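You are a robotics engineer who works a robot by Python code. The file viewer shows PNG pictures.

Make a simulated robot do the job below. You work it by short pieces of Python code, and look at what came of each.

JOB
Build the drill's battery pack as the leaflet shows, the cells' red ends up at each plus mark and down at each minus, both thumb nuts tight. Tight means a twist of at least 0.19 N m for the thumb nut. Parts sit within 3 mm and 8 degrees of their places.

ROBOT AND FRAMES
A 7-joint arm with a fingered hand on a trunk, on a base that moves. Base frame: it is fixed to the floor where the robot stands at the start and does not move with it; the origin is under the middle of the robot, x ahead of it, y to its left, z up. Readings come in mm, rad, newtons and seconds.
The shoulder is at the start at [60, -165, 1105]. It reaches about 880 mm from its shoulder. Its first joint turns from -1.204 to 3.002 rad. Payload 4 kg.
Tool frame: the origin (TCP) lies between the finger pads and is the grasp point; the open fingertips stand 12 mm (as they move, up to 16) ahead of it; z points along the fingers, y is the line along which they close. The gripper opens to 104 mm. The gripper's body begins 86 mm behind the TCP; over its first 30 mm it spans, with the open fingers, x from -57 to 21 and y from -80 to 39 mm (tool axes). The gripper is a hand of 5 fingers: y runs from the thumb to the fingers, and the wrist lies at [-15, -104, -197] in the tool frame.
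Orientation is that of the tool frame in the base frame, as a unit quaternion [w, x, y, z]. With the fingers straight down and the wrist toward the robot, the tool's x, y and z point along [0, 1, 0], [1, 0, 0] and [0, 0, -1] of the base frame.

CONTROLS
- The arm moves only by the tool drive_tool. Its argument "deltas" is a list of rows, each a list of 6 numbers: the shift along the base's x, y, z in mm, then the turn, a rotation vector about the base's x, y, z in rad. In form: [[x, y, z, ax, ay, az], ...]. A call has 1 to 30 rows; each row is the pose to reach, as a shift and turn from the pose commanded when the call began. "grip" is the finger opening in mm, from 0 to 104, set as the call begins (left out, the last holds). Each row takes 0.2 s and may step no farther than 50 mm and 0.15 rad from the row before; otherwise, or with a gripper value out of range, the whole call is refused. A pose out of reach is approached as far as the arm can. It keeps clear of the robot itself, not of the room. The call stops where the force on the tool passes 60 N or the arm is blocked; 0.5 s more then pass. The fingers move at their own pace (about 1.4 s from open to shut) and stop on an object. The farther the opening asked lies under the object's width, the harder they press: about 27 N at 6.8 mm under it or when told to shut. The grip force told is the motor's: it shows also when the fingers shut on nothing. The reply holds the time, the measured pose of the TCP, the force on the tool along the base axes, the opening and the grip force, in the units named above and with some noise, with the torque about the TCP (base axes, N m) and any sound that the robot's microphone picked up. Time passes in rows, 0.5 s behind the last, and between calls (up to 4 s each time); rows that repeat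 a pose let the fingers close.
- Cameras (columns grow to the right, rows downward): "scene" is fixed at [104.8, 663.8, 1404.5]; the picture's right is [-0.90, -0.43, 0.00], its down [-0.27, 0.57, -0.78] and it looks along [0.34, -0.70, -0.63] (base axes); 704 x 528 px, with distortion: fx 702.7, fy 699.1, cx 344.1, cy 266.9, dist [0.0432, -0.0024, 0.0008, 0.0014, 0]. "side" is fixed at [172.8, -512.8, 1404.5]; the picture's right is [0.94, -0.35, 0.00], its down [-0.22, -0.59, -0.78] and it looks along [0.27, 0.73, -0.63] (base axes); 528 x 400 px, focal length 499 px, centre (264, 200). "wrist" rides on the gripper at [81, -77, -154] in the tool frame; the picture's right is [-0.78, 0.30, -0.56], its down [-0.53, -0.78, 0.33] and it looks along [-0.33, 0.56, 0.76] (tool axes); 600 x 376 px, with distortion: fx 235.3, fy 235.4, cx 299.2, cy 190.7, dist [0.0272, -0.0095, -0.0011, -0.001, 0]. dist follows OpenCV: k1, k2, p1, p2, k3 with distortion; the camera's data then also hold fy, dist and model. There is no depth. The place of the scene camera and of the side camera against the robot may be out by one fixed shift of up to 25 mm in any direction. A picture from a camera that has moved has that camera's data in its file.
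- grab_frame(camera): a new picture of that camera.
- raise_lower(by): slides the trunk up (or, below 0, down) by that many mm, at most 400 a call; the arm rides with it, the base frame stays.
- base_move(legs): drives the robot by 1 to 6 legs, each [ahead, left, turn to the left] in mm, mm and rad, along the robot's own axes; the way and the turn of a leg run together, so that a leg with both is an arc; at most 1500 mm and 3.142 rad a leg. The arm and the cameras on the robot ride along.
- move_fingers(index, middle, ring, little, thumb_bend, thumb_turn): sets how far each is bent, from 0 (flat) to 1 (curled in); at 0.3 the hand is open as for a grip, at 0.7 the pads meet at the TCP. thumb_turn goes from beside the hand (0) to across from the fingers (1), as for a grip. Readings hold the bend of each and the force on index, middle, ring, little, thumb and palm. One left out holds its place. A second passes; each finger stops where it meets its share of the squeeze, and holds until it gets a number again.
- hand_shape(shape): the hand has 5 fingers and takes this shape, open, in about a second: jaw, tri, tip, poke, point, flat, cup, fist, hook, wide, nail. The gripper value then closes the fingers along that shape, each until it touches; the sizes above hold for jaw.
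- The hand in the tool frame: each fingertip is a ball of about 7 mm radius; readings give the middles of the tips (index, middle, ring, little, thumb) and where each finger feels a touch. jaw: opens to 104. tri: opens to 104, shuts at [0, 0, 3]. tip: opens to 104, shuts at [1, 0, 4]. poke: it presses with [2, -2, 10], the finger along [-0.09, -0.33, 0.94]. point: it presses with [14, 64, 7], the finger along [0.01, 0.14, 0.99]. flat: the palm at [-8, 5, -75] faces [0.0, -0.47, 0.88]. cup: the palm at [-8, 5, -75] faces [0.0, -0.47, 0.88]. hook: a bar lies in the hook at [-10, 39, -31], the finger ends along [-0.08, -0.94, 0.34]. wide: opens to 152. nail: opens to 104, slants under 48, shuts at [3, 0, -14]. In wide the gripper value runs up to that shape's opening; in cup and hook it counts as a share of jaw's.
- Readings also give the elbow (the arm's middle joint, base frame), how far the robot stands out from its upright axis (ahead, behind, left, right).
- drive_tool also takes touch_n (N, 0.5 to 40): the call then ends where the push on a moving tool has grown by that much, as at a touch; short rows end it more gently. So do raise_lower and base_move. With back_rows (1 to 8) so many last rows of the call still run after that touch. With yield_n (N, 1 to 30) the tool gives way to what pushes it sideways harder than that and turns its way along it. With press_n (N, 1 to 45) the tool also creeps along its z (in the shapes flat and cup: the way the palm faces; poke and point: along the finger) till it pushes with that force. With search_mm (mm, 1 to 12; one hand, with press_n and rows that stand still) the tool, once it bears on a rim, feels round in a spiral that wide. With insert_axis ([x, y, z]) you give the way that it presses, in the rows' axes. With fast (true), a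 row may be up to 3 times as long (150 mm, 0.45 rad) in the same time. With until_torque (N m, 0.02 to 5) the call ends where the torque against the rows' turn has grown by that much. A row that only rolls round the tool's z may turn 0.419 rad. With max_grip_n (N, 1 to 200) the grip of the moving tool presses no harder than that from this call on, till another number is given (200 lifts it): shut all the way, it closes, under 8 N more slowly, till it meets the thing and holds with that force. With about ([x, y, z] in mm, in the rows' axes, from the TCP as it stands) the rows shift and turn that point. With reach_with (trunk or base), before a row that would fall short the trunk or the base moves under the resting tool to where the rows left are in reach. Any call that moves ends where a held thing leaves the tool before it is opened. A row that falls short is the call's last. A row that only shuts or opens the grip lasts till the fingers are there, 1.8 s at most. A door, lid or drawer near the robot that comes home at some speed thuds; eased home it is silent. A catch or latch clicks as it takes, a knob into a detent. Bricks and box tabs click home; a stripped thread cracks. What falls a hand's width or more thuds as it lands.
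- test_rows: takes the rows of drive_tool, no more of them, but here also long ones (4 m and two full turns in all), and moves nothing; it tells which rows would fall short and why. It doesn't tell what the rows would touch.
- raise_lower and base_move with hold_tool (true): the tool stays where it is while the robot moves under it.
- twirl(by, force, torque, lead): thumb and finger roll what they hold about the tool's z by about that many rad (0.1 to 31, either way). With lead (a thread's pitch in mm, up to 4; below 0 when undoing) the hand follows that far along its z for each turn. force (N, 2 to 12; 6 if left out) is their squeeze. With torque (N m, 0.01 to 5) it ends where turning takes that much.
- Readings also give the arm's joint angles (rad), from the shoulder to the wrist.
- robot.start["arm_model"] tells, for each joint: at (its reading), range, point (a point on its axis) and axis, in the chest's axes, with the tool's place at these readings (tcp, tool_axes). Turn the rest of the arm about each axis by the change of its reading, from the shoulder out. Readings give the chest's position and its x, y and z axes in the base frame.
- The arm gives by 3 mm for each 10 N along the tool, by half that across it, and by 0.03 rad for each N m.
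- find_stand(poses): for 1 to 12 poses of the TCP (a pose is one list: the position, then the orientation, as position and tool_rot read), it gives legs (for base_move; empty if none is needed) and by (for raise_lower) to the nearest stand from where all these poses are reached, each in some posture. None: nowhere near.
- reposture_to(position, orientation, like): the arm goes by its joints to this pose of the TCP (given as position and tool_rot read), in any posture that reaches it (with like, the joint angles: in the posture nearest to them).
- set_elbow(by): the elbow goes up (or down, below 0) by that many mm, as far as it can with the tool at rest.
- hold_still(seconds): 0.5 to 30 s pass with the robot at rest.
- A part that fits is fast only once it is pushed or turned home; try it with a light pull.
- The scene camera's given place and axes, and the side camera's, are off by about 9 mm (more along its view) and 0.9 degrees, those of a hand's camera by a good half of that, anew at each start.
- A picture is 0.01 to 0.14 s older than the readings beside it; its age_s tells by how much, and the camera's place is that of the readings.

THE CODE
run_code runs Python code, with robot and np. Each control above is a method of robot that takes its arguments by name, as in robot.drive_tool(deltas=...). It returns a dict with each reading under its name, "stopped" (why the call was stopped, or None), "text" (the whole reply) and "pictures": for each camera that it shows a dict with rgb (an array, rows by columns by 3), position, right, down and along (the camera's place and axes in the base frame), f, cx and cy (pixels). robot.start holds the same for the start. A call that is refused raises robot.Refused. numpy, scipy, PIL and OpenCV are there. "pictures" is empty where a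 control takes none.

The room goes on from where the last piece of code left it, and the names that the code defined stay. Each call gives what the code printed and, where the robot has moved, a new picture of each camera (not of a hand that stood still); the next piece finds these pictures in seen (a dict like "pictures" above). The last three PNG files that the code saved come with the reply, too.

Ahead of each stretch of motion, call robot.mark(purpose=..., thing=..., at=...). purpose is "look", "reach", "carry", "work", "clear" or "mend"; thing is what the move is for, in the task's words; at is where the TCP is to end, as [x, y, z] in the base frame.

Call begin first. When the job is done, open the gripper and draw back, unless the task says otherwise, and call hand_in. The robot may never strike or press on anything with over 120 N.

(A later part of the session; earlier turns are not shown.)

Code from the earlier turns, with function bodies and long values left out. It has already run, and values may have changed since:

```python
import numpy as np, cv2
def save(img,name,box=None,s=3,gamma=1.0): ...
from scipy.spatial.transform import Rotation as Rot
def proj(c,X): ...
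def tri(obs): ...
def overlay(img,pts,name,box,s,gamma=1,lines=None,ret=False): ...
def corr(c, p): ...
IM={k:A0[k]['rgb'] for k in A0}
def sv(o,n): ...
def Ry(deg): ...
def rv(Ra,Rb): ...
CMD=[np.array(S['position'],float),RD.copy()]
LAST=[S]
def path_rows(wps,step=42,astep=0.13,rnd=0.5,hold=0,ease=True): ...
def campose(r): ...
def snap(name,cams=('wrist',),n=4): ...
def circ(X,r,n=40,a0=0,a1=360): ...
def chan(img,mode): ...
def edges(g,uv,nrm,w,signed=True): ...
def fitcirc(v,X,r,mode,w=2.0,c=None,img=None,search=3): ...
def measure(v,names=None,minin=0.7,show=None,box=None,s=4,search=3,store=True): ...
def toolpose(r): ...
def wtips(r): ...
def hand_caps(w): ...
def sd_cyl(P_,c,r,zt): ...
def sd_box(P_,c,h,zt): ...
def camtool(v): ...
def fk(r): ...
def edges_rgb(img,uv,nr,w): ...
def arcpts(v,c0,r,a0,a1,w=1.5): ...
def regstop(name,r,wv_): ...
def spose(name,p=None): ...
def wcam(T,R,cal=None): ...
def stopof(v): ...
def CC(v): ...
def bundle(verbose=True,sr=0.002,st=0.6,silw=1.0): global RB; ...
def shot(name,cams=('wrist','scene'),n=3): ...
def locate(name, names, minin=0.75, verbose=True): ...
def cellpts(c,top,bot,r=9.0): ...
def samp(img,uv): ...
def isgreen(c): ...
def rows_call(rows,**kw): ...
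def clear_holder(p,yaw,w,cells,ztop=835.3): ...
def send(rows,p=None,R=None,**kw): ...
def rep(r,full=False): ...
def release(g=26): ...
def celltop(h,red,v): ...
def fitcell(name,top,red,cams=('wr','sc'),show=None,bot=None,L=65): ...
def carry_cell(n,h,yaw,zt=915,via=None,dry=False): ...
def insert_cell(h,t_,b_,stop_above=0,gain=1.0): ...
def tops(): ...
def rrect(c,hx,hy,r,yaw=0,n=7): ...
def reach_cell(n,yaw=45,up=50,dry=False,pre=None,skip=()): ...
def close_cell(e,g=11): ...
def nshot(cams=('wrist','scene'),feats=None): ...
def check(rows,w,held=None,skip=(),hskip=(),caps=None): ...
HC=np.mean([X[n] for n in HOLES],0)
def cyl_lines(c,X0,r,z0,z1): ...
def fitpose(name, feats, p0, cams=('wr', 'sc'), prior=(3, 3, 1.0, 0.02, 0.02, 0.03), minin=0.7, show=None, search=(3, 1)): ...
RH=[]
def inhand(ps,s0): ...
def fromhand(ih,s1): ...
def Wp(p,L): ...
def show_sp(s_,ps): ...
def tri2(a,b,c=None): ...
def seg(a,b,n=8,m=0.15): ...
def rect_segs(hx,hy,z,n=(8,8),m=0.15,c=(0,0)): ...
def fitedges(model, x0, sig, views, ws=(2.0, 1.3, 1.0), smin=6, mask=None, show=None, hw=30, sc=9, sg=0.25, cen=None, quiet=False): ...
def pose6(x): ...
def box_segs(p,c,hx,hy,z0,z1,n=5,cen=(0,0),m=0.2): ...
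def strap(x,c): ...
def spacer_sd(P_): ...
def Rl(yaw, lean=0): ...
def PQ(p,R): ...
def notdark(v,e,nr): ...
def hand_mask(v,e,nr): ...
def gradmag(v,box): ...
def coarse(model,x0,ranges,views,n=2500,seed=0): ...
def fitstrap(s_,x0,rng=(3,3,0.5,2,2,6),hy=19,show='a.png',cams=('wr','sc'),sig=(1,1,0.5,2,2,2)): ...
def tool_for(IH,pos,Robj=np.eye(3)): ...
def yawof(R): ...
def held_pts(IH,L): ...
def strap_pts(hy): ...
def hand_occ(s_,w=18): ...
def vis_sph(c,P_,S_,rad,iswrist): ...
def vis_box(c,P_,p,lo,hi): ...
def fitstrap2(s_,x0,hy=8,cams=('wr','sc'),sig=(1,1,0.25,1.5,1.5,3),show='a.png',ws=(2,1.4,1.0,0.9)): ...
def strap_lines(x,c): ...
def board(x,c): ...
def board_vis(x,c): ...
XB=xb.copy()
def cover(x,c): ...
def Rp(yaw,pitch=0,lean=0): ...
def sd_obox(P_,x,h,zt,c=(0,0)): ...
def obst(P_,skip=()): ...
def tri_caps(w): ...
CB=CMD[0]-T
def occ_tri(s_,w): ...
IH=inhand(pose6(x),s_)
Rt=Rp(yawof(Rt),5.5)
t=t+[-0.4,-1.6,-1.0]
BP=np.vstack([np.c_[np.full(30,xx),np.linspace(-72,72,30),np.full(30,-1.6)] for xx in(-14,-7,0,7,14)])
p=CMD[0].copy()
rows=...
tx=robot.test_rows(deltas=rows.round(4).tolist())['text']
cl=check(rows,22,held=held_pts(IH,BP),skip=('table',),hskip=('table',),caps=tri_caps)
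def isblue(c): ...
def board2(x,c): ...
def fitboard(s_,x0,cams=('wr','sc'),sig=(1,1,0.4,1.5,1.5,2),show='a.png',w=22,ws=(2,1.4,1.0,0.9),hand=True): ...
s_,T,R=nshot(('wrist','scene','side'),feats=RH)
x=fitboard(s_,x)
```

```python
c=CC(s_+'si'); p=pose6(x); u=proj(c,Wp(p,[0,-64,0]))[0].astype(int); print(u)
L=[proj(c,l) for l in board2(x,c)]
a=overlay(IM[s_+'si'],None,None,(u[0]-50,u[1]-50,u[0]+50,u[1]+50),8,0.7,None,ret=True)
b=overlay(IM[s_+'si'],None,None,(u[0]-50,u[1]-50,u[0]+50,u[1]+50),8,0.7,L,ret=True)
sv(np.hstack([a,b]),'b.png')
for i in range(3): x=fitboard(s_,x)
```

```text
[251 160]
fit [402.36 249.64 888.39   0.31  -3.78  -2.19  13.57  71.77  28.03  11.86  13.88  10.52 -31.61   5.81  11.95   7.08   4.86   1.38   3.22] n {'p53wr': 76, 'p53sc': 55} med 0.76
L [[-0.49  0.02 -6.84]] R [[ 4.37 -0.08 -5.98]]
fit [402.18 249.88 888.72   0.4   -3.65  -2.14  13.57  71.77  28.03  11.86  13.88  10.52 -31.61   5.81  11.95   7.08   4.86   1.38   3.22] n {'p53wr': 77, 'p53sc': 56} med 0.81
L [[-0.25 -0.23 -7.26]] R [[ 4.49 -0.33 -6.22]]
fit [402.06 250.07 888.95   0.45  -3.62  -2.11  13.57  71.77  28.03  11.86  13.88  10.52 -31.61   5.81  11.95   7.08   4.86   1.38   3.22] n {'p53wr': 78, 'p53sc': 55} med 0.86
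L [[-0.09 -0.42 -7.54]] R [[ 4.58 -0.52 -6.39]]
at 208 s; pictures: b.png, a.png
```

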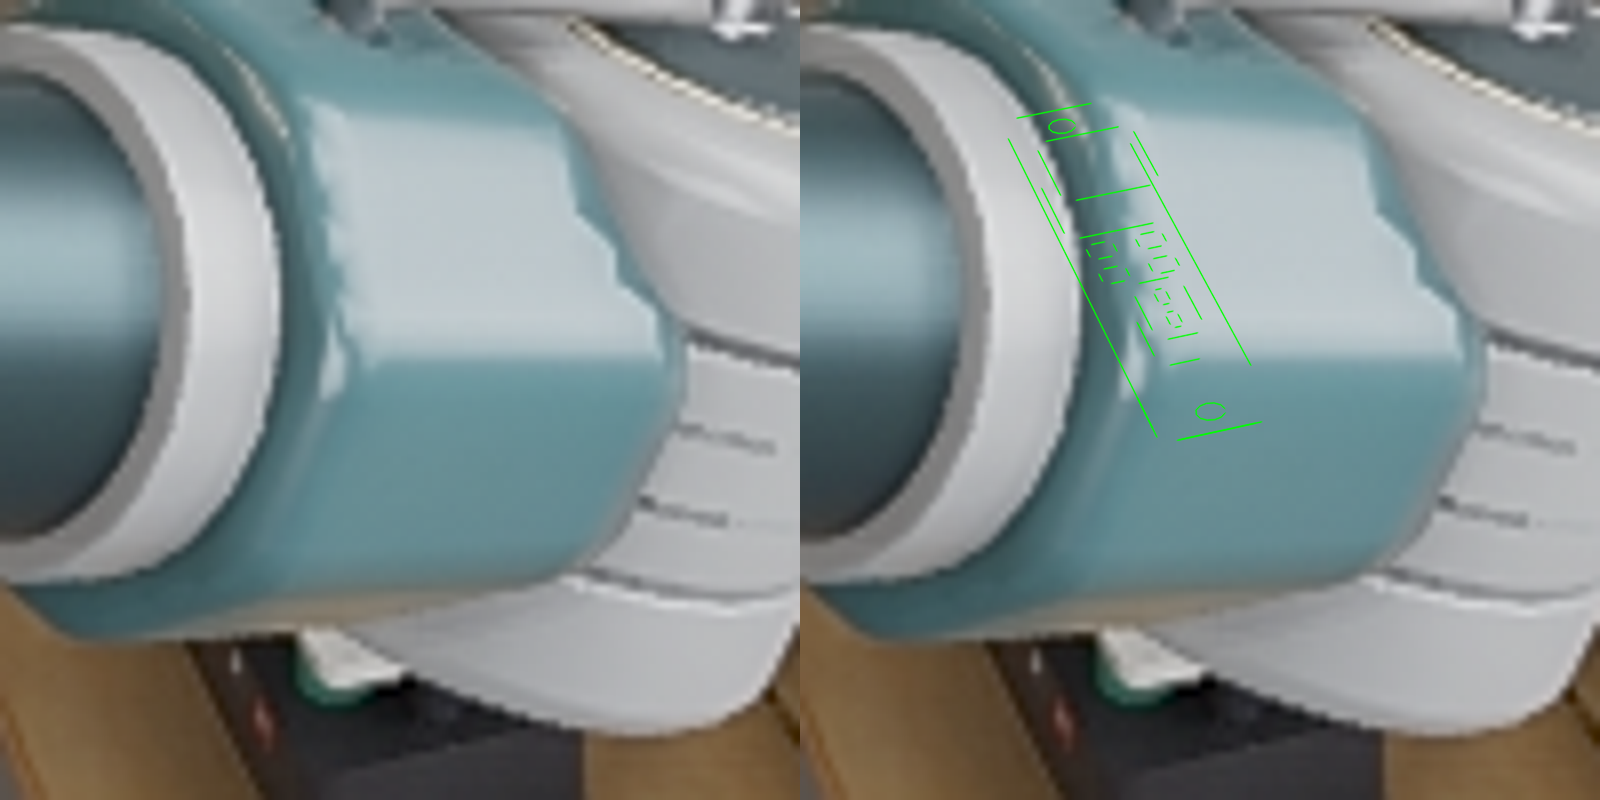

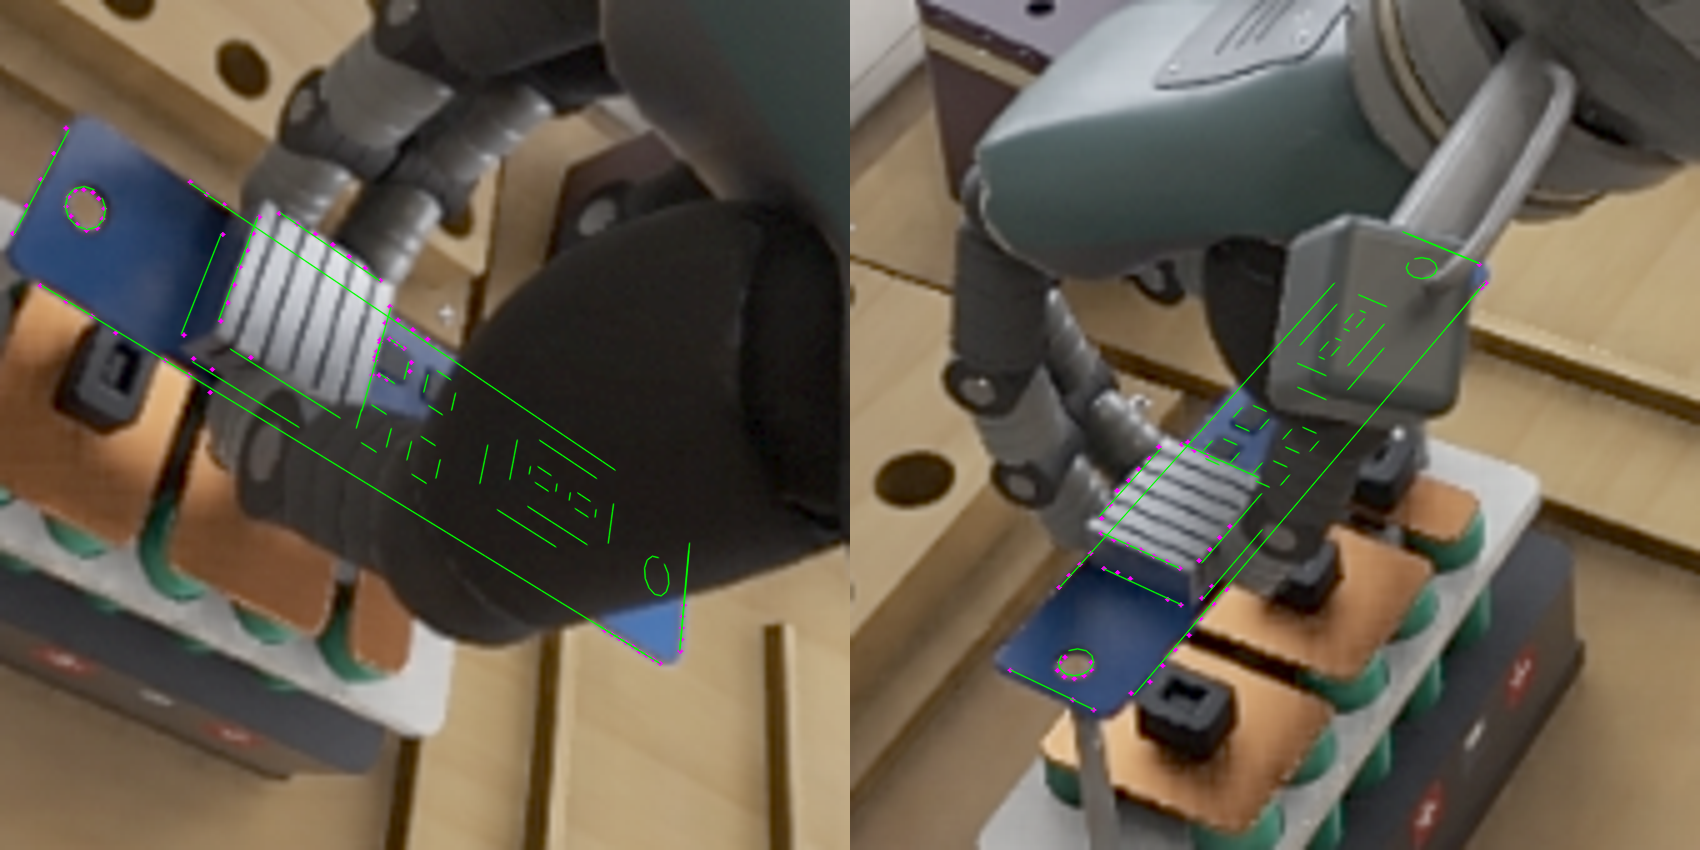

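```python
p=pose6(x); P0=Wp(p,[0,64,-0.8])[0]; U={}
tl=[]
for k in('wr','sc'):
    v=s_+k; c=CC(v); u=proj(c,P0)[0]; im=IM[v].astype(float); lin=(im/255)**2.2
    yy,xx=np.mgrid[:im.shape[0],:im.shape[1]]; m=np.hypot(xx-u[0],yy-u[1])<6.5; ring=(np.hypot(xx-u[0],yy-u[1])<7.5)&~m
    for nm,f in(('lin',lin[...,0]),('gam',im[...,0])):
        g=np.clip(f-np.median(f[ring]),0,None)*m; g[g<0.1*g.max()]=0
        cc=np.array([(g*xx).sum(),(g*yy).sum()])/g.sum(); print(k,nm,cc-u,g.sum()/np.percentile(g[g>0],75)); U[k,nm]=cc
    tl.append(overlay(IM[v],[cc],None,(u[0]-20,u[1]-20,u[0]+20,u[1]+20),20,0.7,[proj(c,Wp(p,circ([0,64,z],3.3,24))) for z in(0,-1.6)],ret=True))
sv(np.hstack(tl),'a.png')
```

```text
wr lin [0.5  0.18] 42.453378307636406
wr gam [ 0.23 -0.1 ] 51.691275167785236
sc lin [-0.29  0.37] 22.851273635996673
sc gam [-0.16  0.38] 27.87248322147651
at 208 s; pictures: a.png
```

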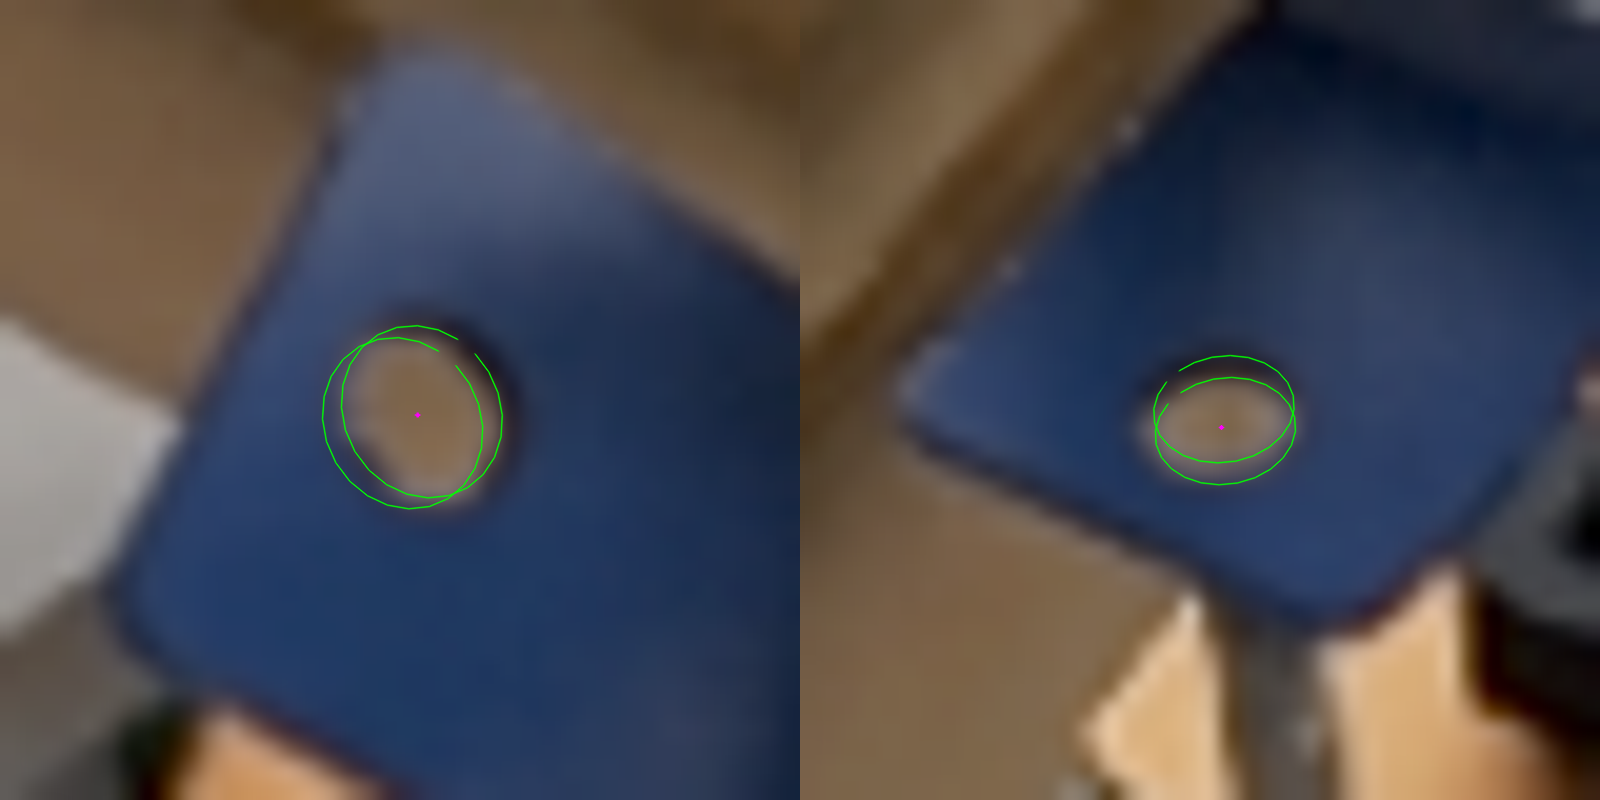

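```python
for nm in('lin','gam'):
    P=tri([(CC(s_+k),U[k,nm]) for k in('wr','sc')]); print(nm,P,[ (proj(CC(s_+k),P)[0]-U[k,nm]).round(2) for k in('wr','sc')], 'need',HC+[0,64,80]-P)
tl=[]
for k in('wr','sc'):
    v=s_+k; c=CC(v); u=proj(c,HC+[0,64,55])[0]
    ax=HC+[0,64,0]; d=ax-c['t']; n=np.cross(d,[0,0,1]); n/=np.linalg.norm(n)
    L=[proj(c,np.array([ax+s*3*n+[0,0,z] for z in(25,80)])) for s in(1,-1)]+[proj(c,circ(ax+[0,0,80],2,24))]
    tl.append(overlay(IM[v],None,None,(u[0]-30,u[1]-30,u[0]+30,u[1]+30),14,0.7,L,ret=True))
sv(np.hstack(tl),'a.png')
print(LAST[0]['fingertips'],LAST[0]['width'])
```

```text
lin [405.87 312.86 886.35] [array([-0.03,  0.05]), array([-0.04, -0.03])] need [-1.46  0.75 -5.96]
gam [405.28 313.47 887.33] [array([-0.09,  0.15]), array([-0.11, -0.09])] need [-0.87  0.14 -6.94]
[[8.7, 15.9, 3.4], [-9.0, 15.8, 2.7], [-24.7, -3.4, -64.6], [-37.1, -6.0, -69.7], [0.5, -17.2, 3.0]] 19.6
at 208 s; pictures: a.png
```

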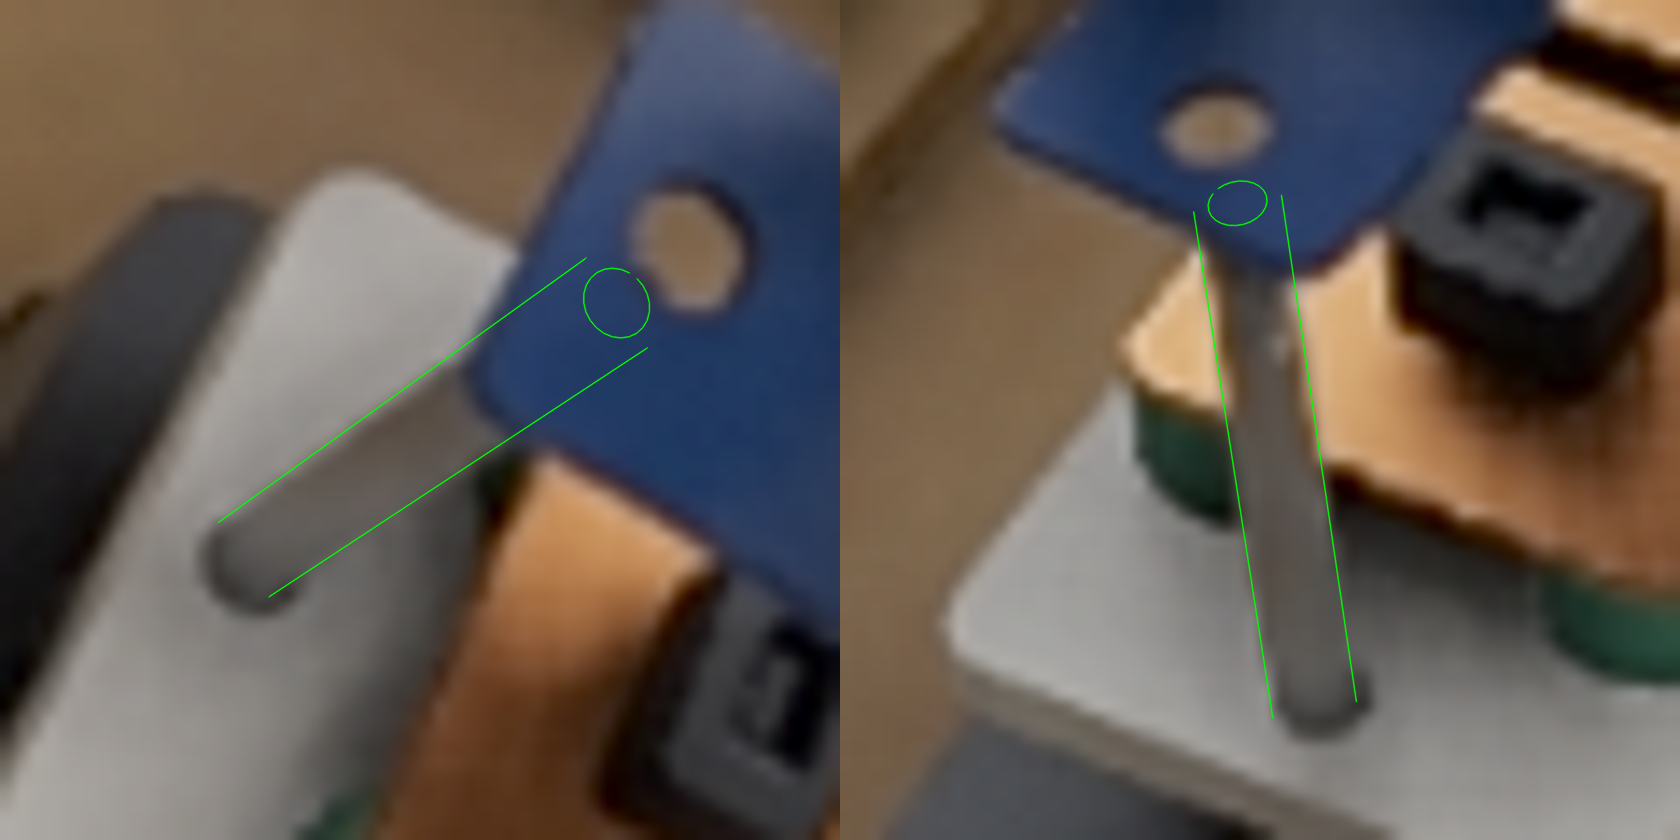

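```python
x1=x.copy(); x1[:6]=[402.8,249.2,887.8,0.2,-3.0,-2.45]
x1=fitboard(s_,x1,sig=(1,1,0.15,0.5,0.7,2),ws=(1.5,1,0.9))
tl=[]
for k in('wr','sc'):
    v=s_+k; c=CC(v); p=pose6(x1); u=proj(c,Wp(p,[-12,-66,0]))[0]
    L=[proj(c,Wp(p,rrect(13.7,71.85,3,z))) if False else proj(c,Wp(p,[[-13.7,-40,z],[-13.7,-71.85,z],[13.7,-71.85,z]])) for z in(0,-1.6)]
    tl.append(overlay(IM[v],None,None,(u[0]-20,u[1]-20,u[0]+20,u[1]+20),20,0.7,L,ret=True))
sv(np.hstack(tl),'b.png')
```

```text
fit [402.83 249.17 887.83   0.26  -2.4   -2.55  13.57  71.77  28.03  11.86  13.88  10.52 -31.61   5.81  11.95   7.08   4.86   1.38   3.22] n {'p53wr': 72, 'p53sc': 50} med 0.64
L [[-1.33  0.5  -6.2 ]] R [[ 4.35  0.38 -5.5 ]]
at 208 s; pictures: a.png, b.png
```

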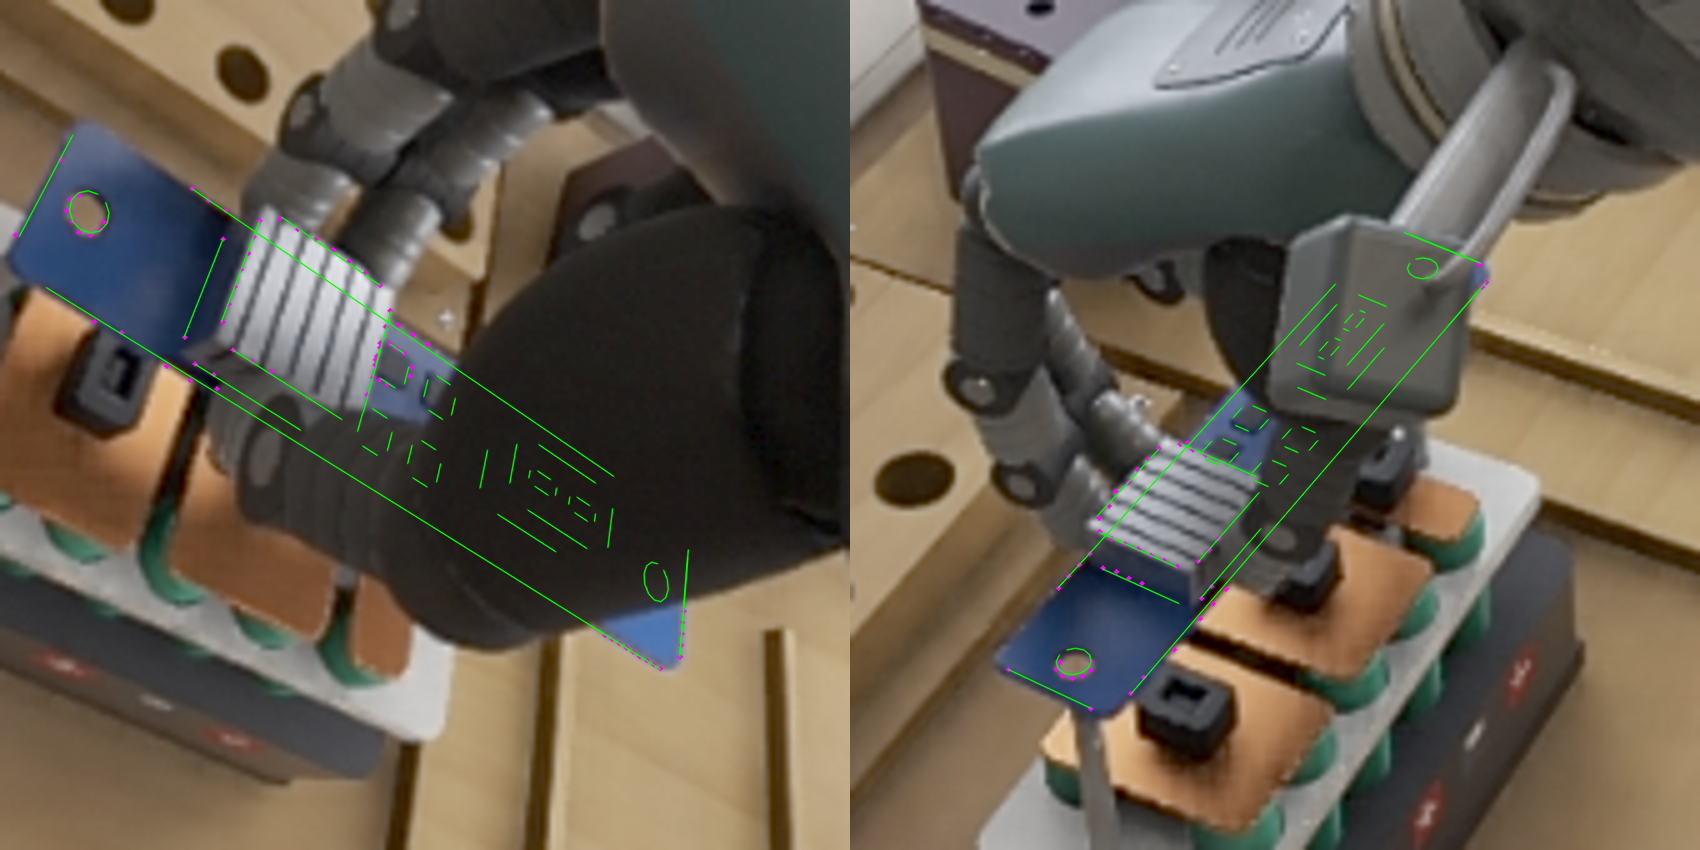

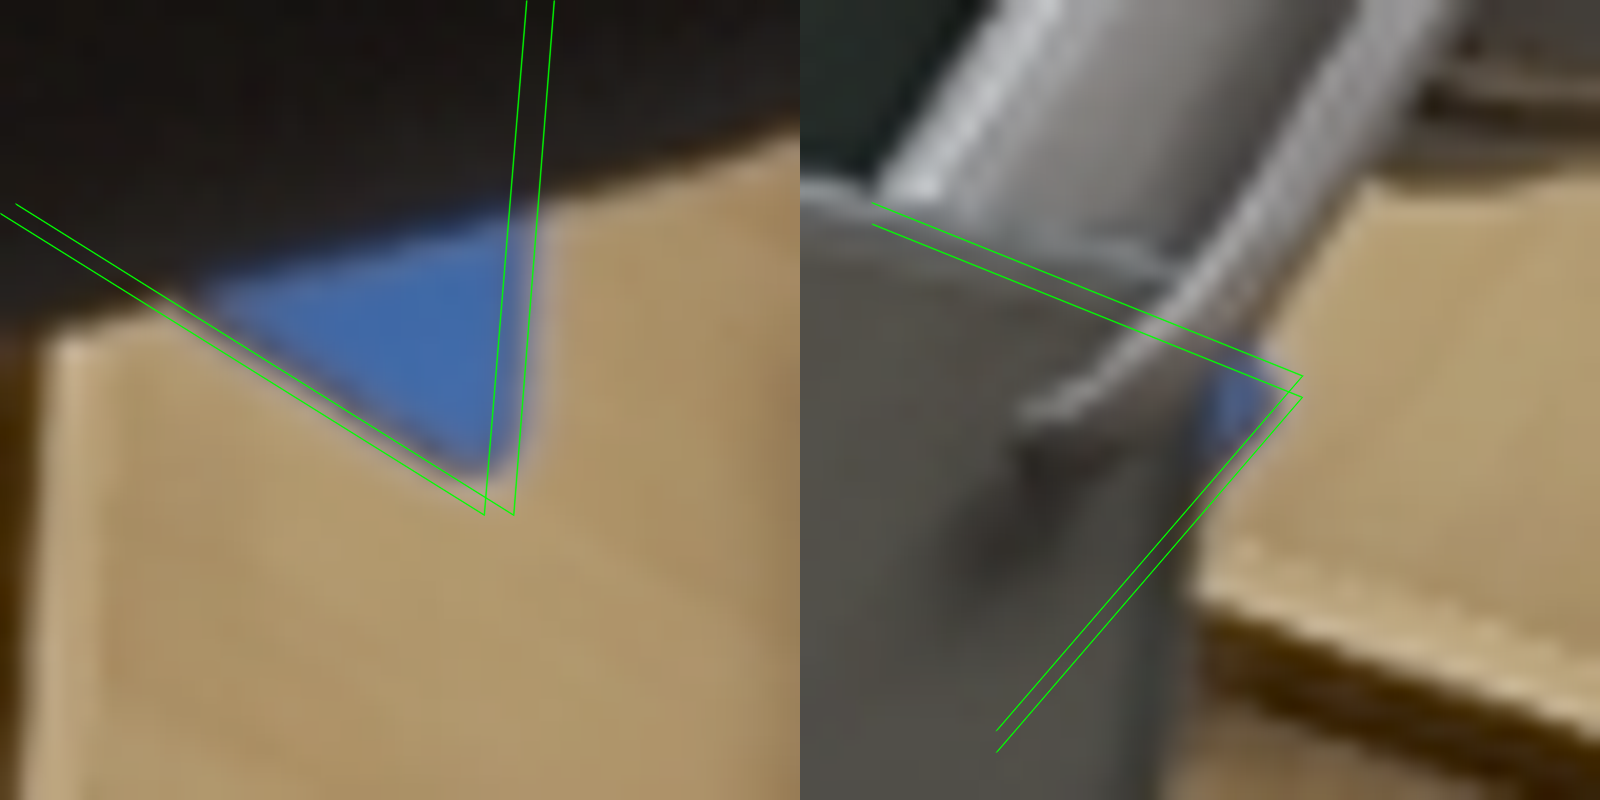

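```python
tl=[]
xo=x1.copy(); xo[:6]=[403.69,248.7,887.34,0.04,-3.06,-1.77]
c=CC('p53wr'); u=proj(c,Wp(pose6(x1),[-12,-66,0]))[0]
for v,xx in(('p52wr',xo),('p53wr',x1)):
    p=pose6(xx); L=[proj(CC(v),Wp(p,[[-13.7,-40,z],[-13.7,-71.85,z],[13.7,-71.85,z]])) for z in(0,-1.6)]
    tl.append(overlay(IM[v],None,None,(u[0]-20,u[1]-20,u[0]+20,u[1]+20),20,0.7,L,ret=True))
sv(np.hstack(tl),'b.png')
d=IM['p53wr'].astype(float)-IM['p52wr']; sv(np.clip(128+3*d,0,255).astype(np.uint8),'a.png')
```

```text
at 208 s; pictures: b.png, a.png
```

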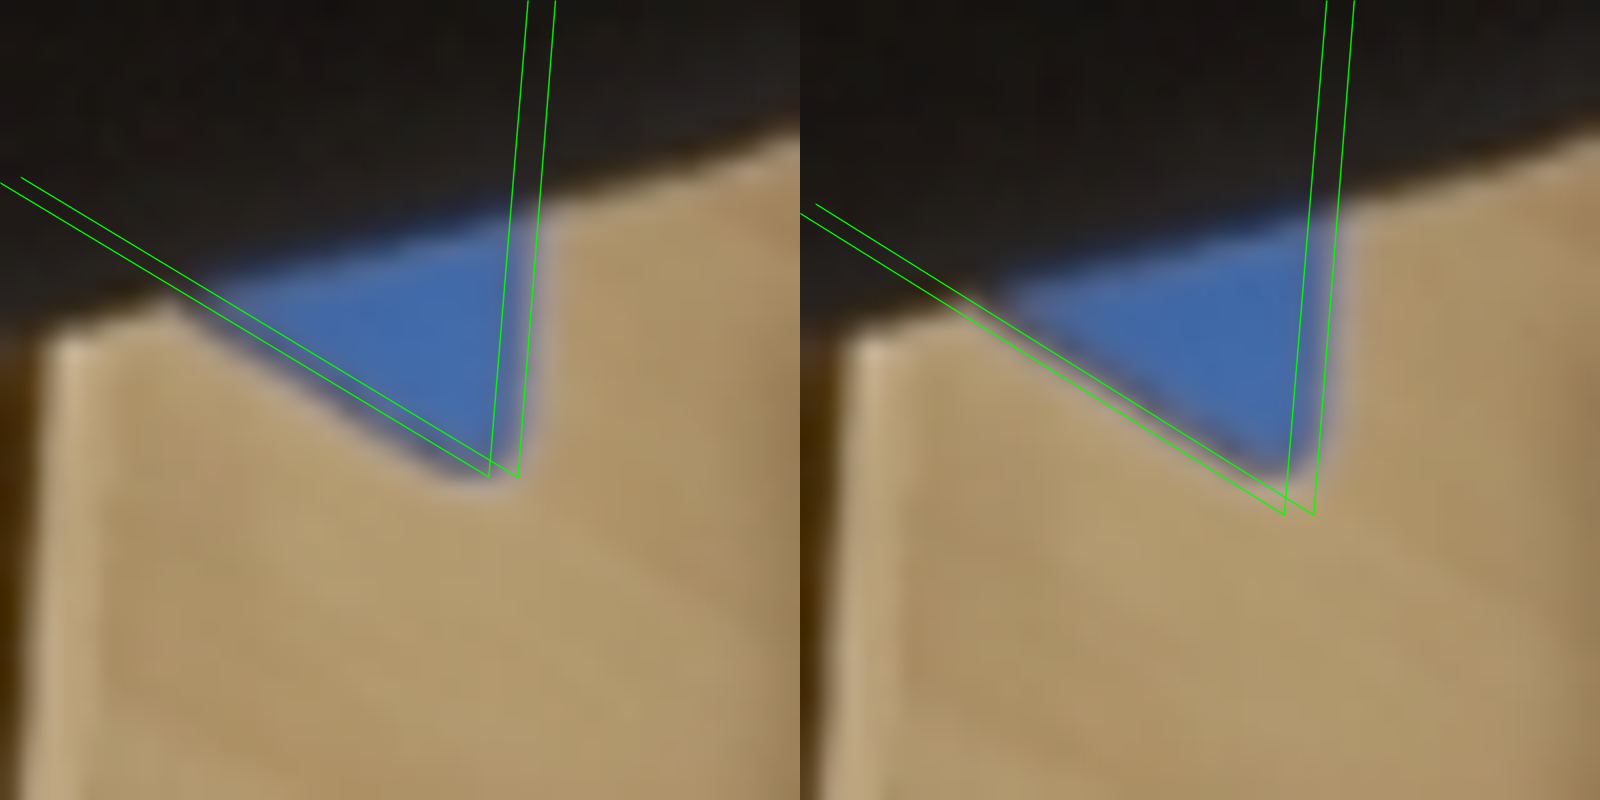

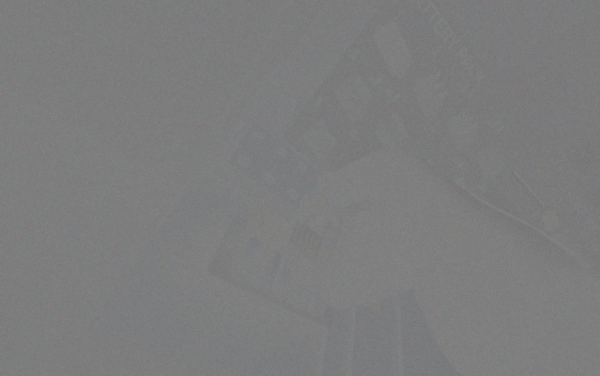

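```python
xb=x1.copy(); xb[:6]=[403.0,249.2,887.8,0.2,-2.6,-2.35]
IH=inhand(pose6(xb),s_)
Tn,Rn=tool_for(IH,[HC[0],HC[1],884.6]); print(Tn,Tn-T,np.degrees(rv(R,Rn)))
d=np.r_[Tn-T,rv(R,Rn)]
robot.mark(purpose='carry',thing='board',at=[404,277,859])
r=send([d*0.6,d,d],touch_n=5)
s_,T,R=nshot(feats=RH); x0=fromhand(IH,s_); x0[3:]=np.degrees(x0[3:]); print(x0)
x=fitboard(s_,x0,sig=(0.7,0.7,0.15,0.5,0.7,1),ws=(1.3,1,0.9))
```

```text
[404.94 277.09 893.65] [ 0.69  0.48 -3.34] [-0.2   2.6   2.35]
t 209.0 pos [406.1 276.1 894.1] d [ 2.03 -0.69  1.65] drot [ 0.17 -0.26 -0.37] F [0.4, -0.4, 0.0] M [0.03, -0.01, 0.0] w 19.1 g 12.1 ff [6.4, 4.9, 0.0, 0.1, 11.4, 0.1] 
    touch: [[9.7, 10.9, 4.1], [-9.2, 11.4, 2.6], -, -, [-0.4, -13.0, 3.5]]
p54 n 7 rms 0.08 true [405.42 277.62 893.79] true-cmd [1.35 0.83 1.34] [ 0.15 -0.23 -0.35] true-read [-0.68  1.52 -0.31]
[404.84 250.18 884.63   0.22  -0.23  -0.18]
fit [405.24 250.12 884.53   0.76   0.27   0.79  13.57  71.77  28.03  11.86  13.88  10.52 -31.61   5.81  11.95   7.08   4.86   1.38   3.22] n {'p54wr': 71, 'p54sc': 66} med 0.67
L [[ 0.05 -0.52 -3.39]] R [[-1.7  -0.54 -1.7 ]]
at 209 s; pictures: scene, wrist, side, a.png
```

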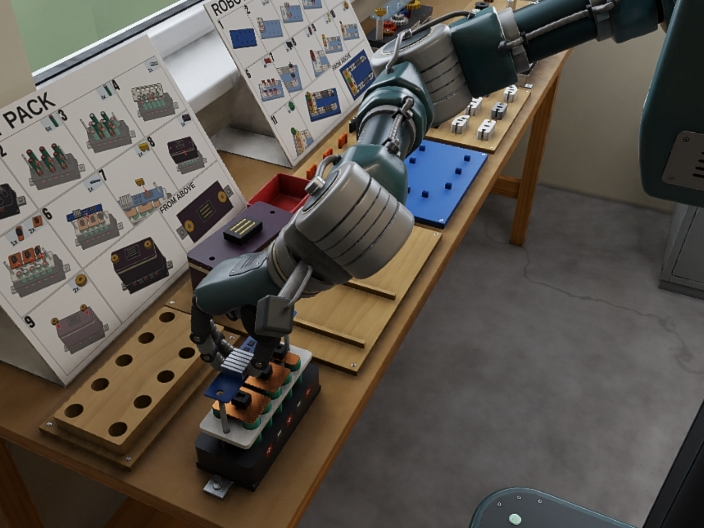

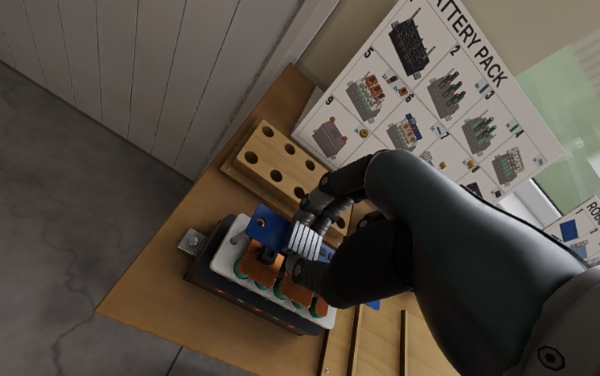

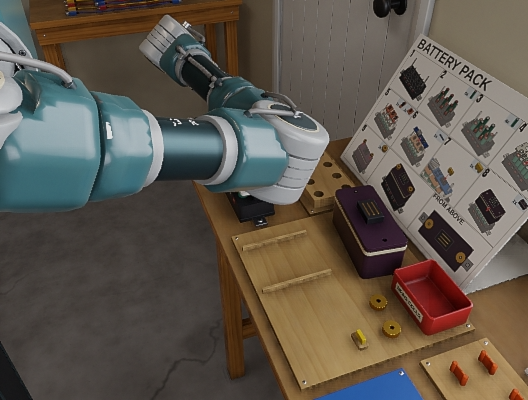

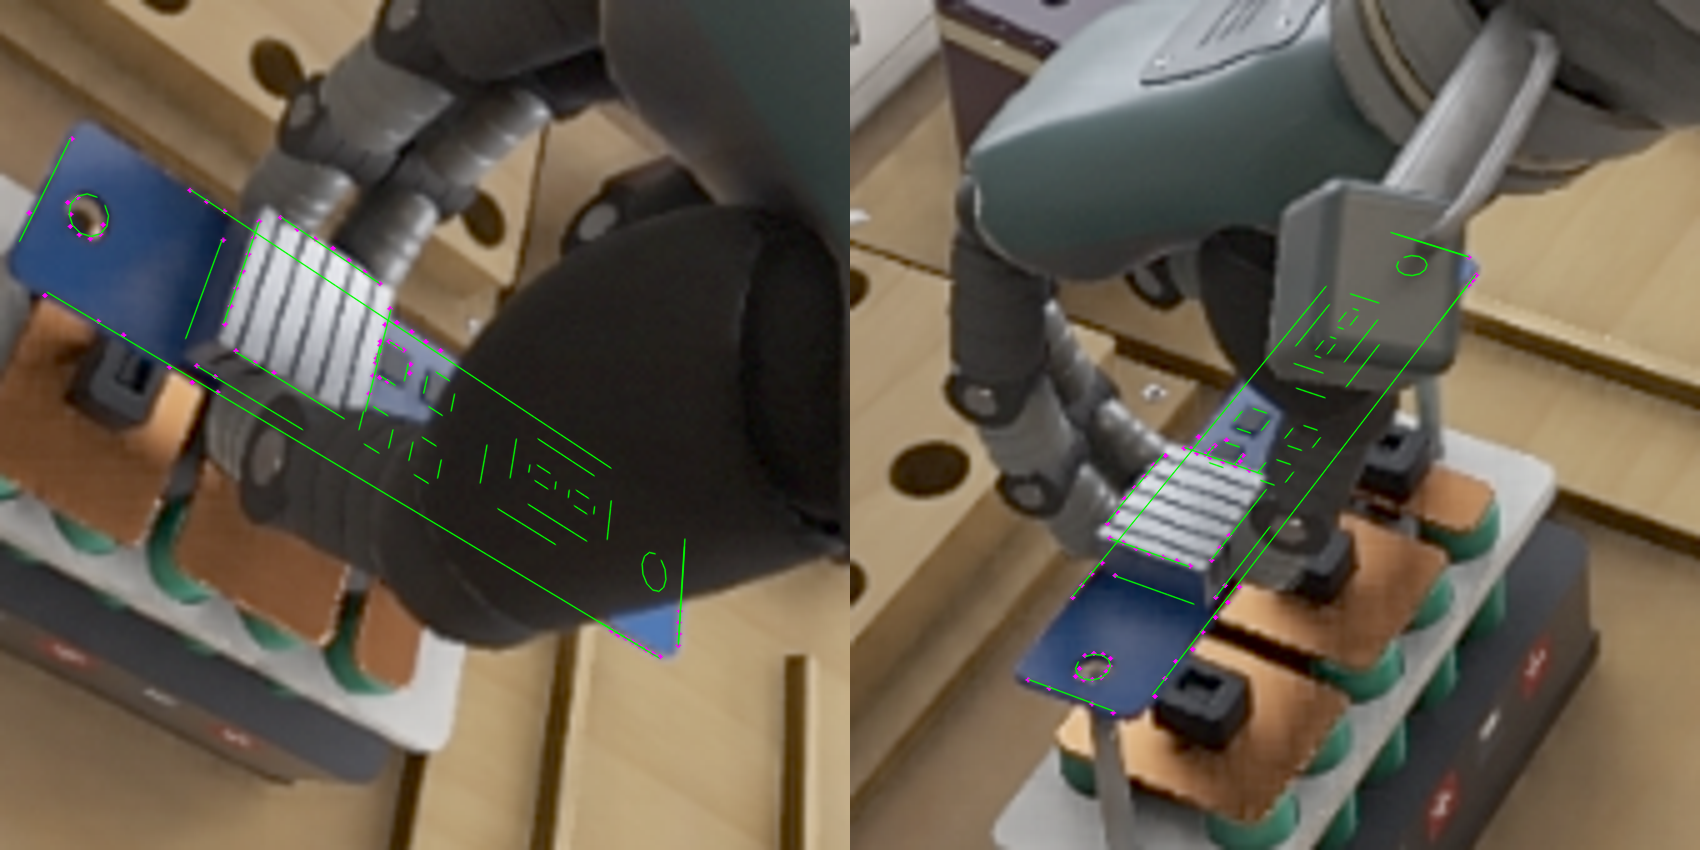

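```python
s2,T2,R2=nshot(feats=RH)
x2=fitboard(s2,x,sig=(0.7,0.7,0.15,0.5,0.7,1),ws=(1.3,1,0.9),show=None)
tl=[];tb=[]
for v,xx in(('p53',x1),(s2,x2)):
    p=pose6(xx); c=CC(v+'wr'); L=[proj(c,Wp(p,[[-13.7,71.85,z],[-13.7,-71.85,z],[13.7,-71.85,z]])) for z in(0,-1.6)]
    L=[proj(c,Wp(p,np.r_[seg([-13.7,71.85,z],[-13.7,-71.85,z],30,0),[[13.7,-71.85,z]]])) for z in(0,-1.6)]+[proj(c,Wp(p,circ([0,64,z],3.3,24))) for z in(0,-1.6)]+[proj(c,circ(HC+[0,64,80],2,24))]
    tl.append(overlay(IM[v+'wr'],None,None,(u[0]-20,u[1]-20,u[0]+20,u[1]+20),16,0.7,L,ret=True))
    tb.append(overlay(IM[v+'wr'],None,None,(243,202,283,242),16,0.7,L,ret=True))
sv(np.vstack([np.hstack(tl),np.hstack(tb)]),'b.png')
```

```text
p55 n 7 rms 0.08 true [405.43 277.62 893.78] true-cmd [1.36 0.83 1.33] [ 0.15 -0.23 -0.35] true-read [-0.67  1.52 -0.32]
fit [405.3  250.09 884.45   0.78   0.41   0.79  13.57  71.77  28.03  11.86  13.88  10.52 -31.61   5.81  11.95   7.08   4.86   1.38   3.22] n {'p55wr': 68, 'p55sc': 66} med 0.64
L [[-0.   -0.48 -3.34]] R [[-1.76 -0.51 -1.6 ]]
at 209 s; pictures: b.png
```

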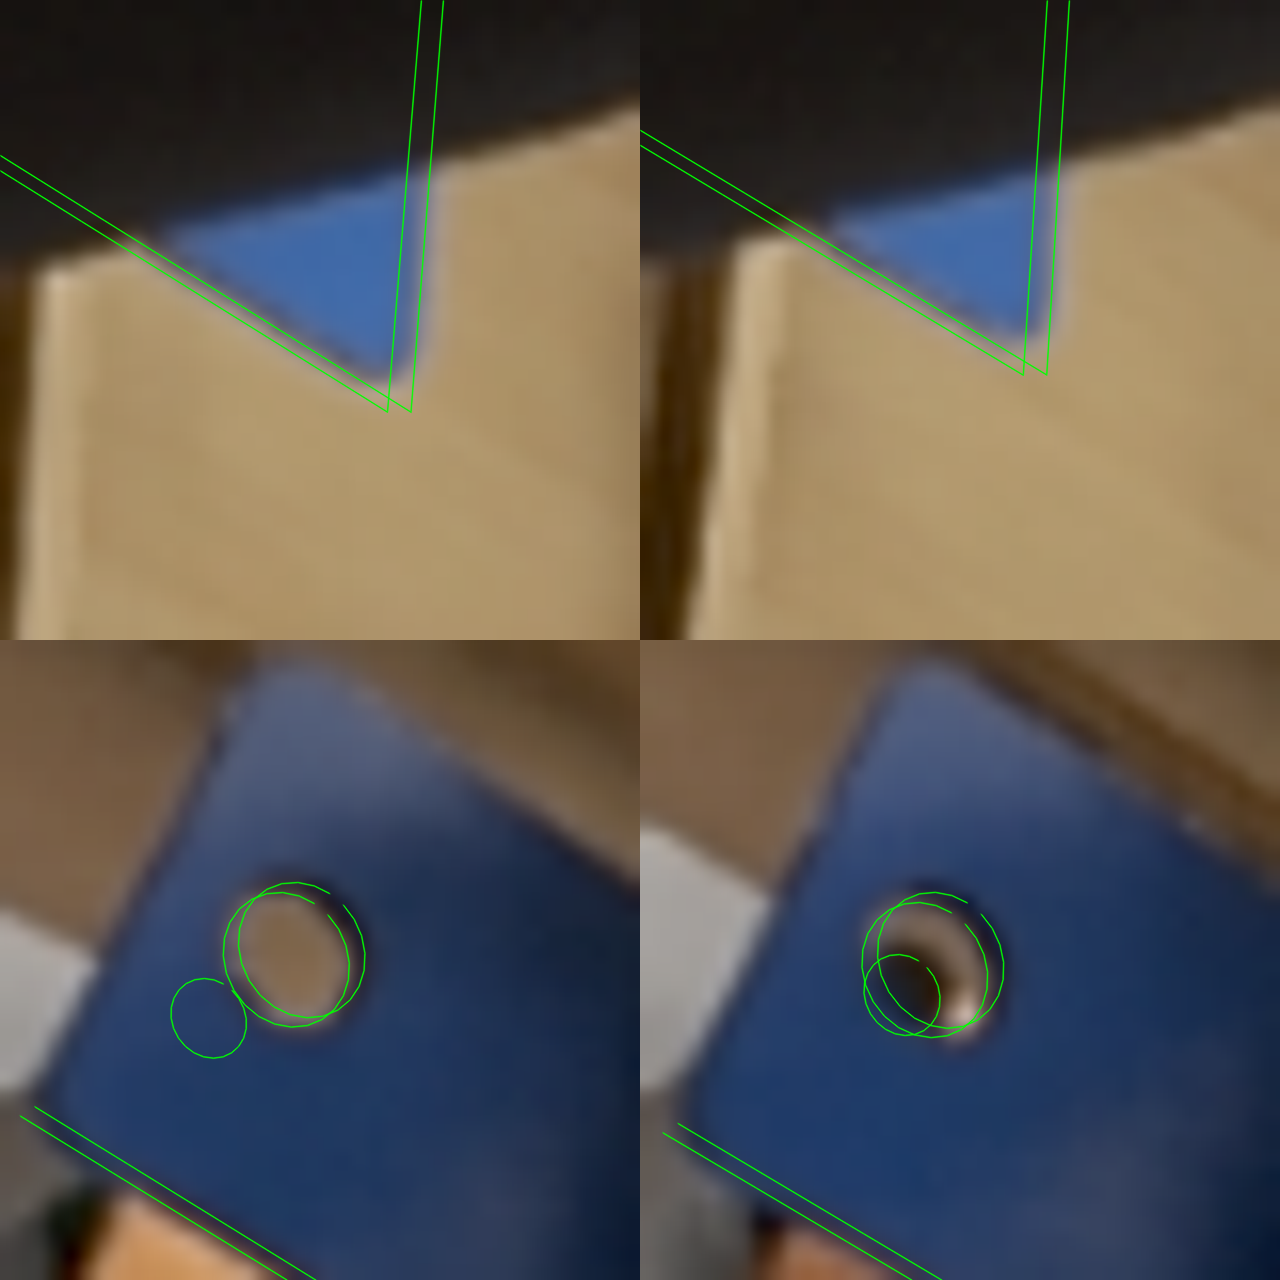

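```python
s_,T,R=s2,T2,R2
xb=x2.copy(); xb[0]+=0.05; xb[5]+=0.05
IH=inhand(pose6(xb),s_)
Rg=Rot.from_rotvec(np.radians([xb[3],xb[4],0])).as_matrix()
Tn,Rn=tool_for(IH,[HC[0],HC[1],xb[2]],Rg); d=np.r_[Tn-T,rv(R,Rn)]; print(d[:3],np.degrees(d[3:]))
dz=lambda z:np.array([0,0,z,0,0,0.])
r=send([d,d+dz(-1),d+dz(-3),d+dz(-5),d+dz(-7.5)],touch_n=3)
s_,T,R=nshot(feats=RH); x0=fromhand(IH,s_); x0[3:]=np.degrees(x0[3:]); print(x0)
x=fitboard(s_,x0,sig=(0.7,0.7,0.4,1.5,0.7,1),ws=(2,1.3,1,0.9))
```

```text
[-0.54 -0.48 -0.  ] [-0.    0.01 -0.84]
t 210.4 pos [405.3 275.5 885.3] d [ 1.77 -0.81  0.35] drot [ 0.26 -0.18  0.14] F [1.1, 0.2, -0.4] M [0.03, 0.0, 0.0] w 19.1 g 11.6 ff [6.6, 4.8, 0.1, 0.0, 11.6, 0.0] 
    touch: [[9.2, 11.0, 4.3], [-8.8, 11.3, 3.4], -, -, [-0.5, -12.8, 2.8]]
p56 n 7 rms 0.07 true [404.78 276.98 885.88] true-cmd [1.26 0.66 0.94] [ 0.15 -0.15  0.03] true-read [-0.52  1.48  0.58]
[404.47 249.45 876.56   0.78   0.5    0.39]
fit [404.53 249.32 876.24   0.67   0.39   0.1   13.57  71.77  28.03  11.86  13.88  10.52 -31.61   5.81  11.95   7.08   4.86   1.38   3.22] n {'p56wr': 73, 'p56sc': 61} med 0.77
L [[-0.    0.28  4.99]] R [[-0.22  0.27  6.49]]
at 210 s; pictures: scene, wrist, side, a.png
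```

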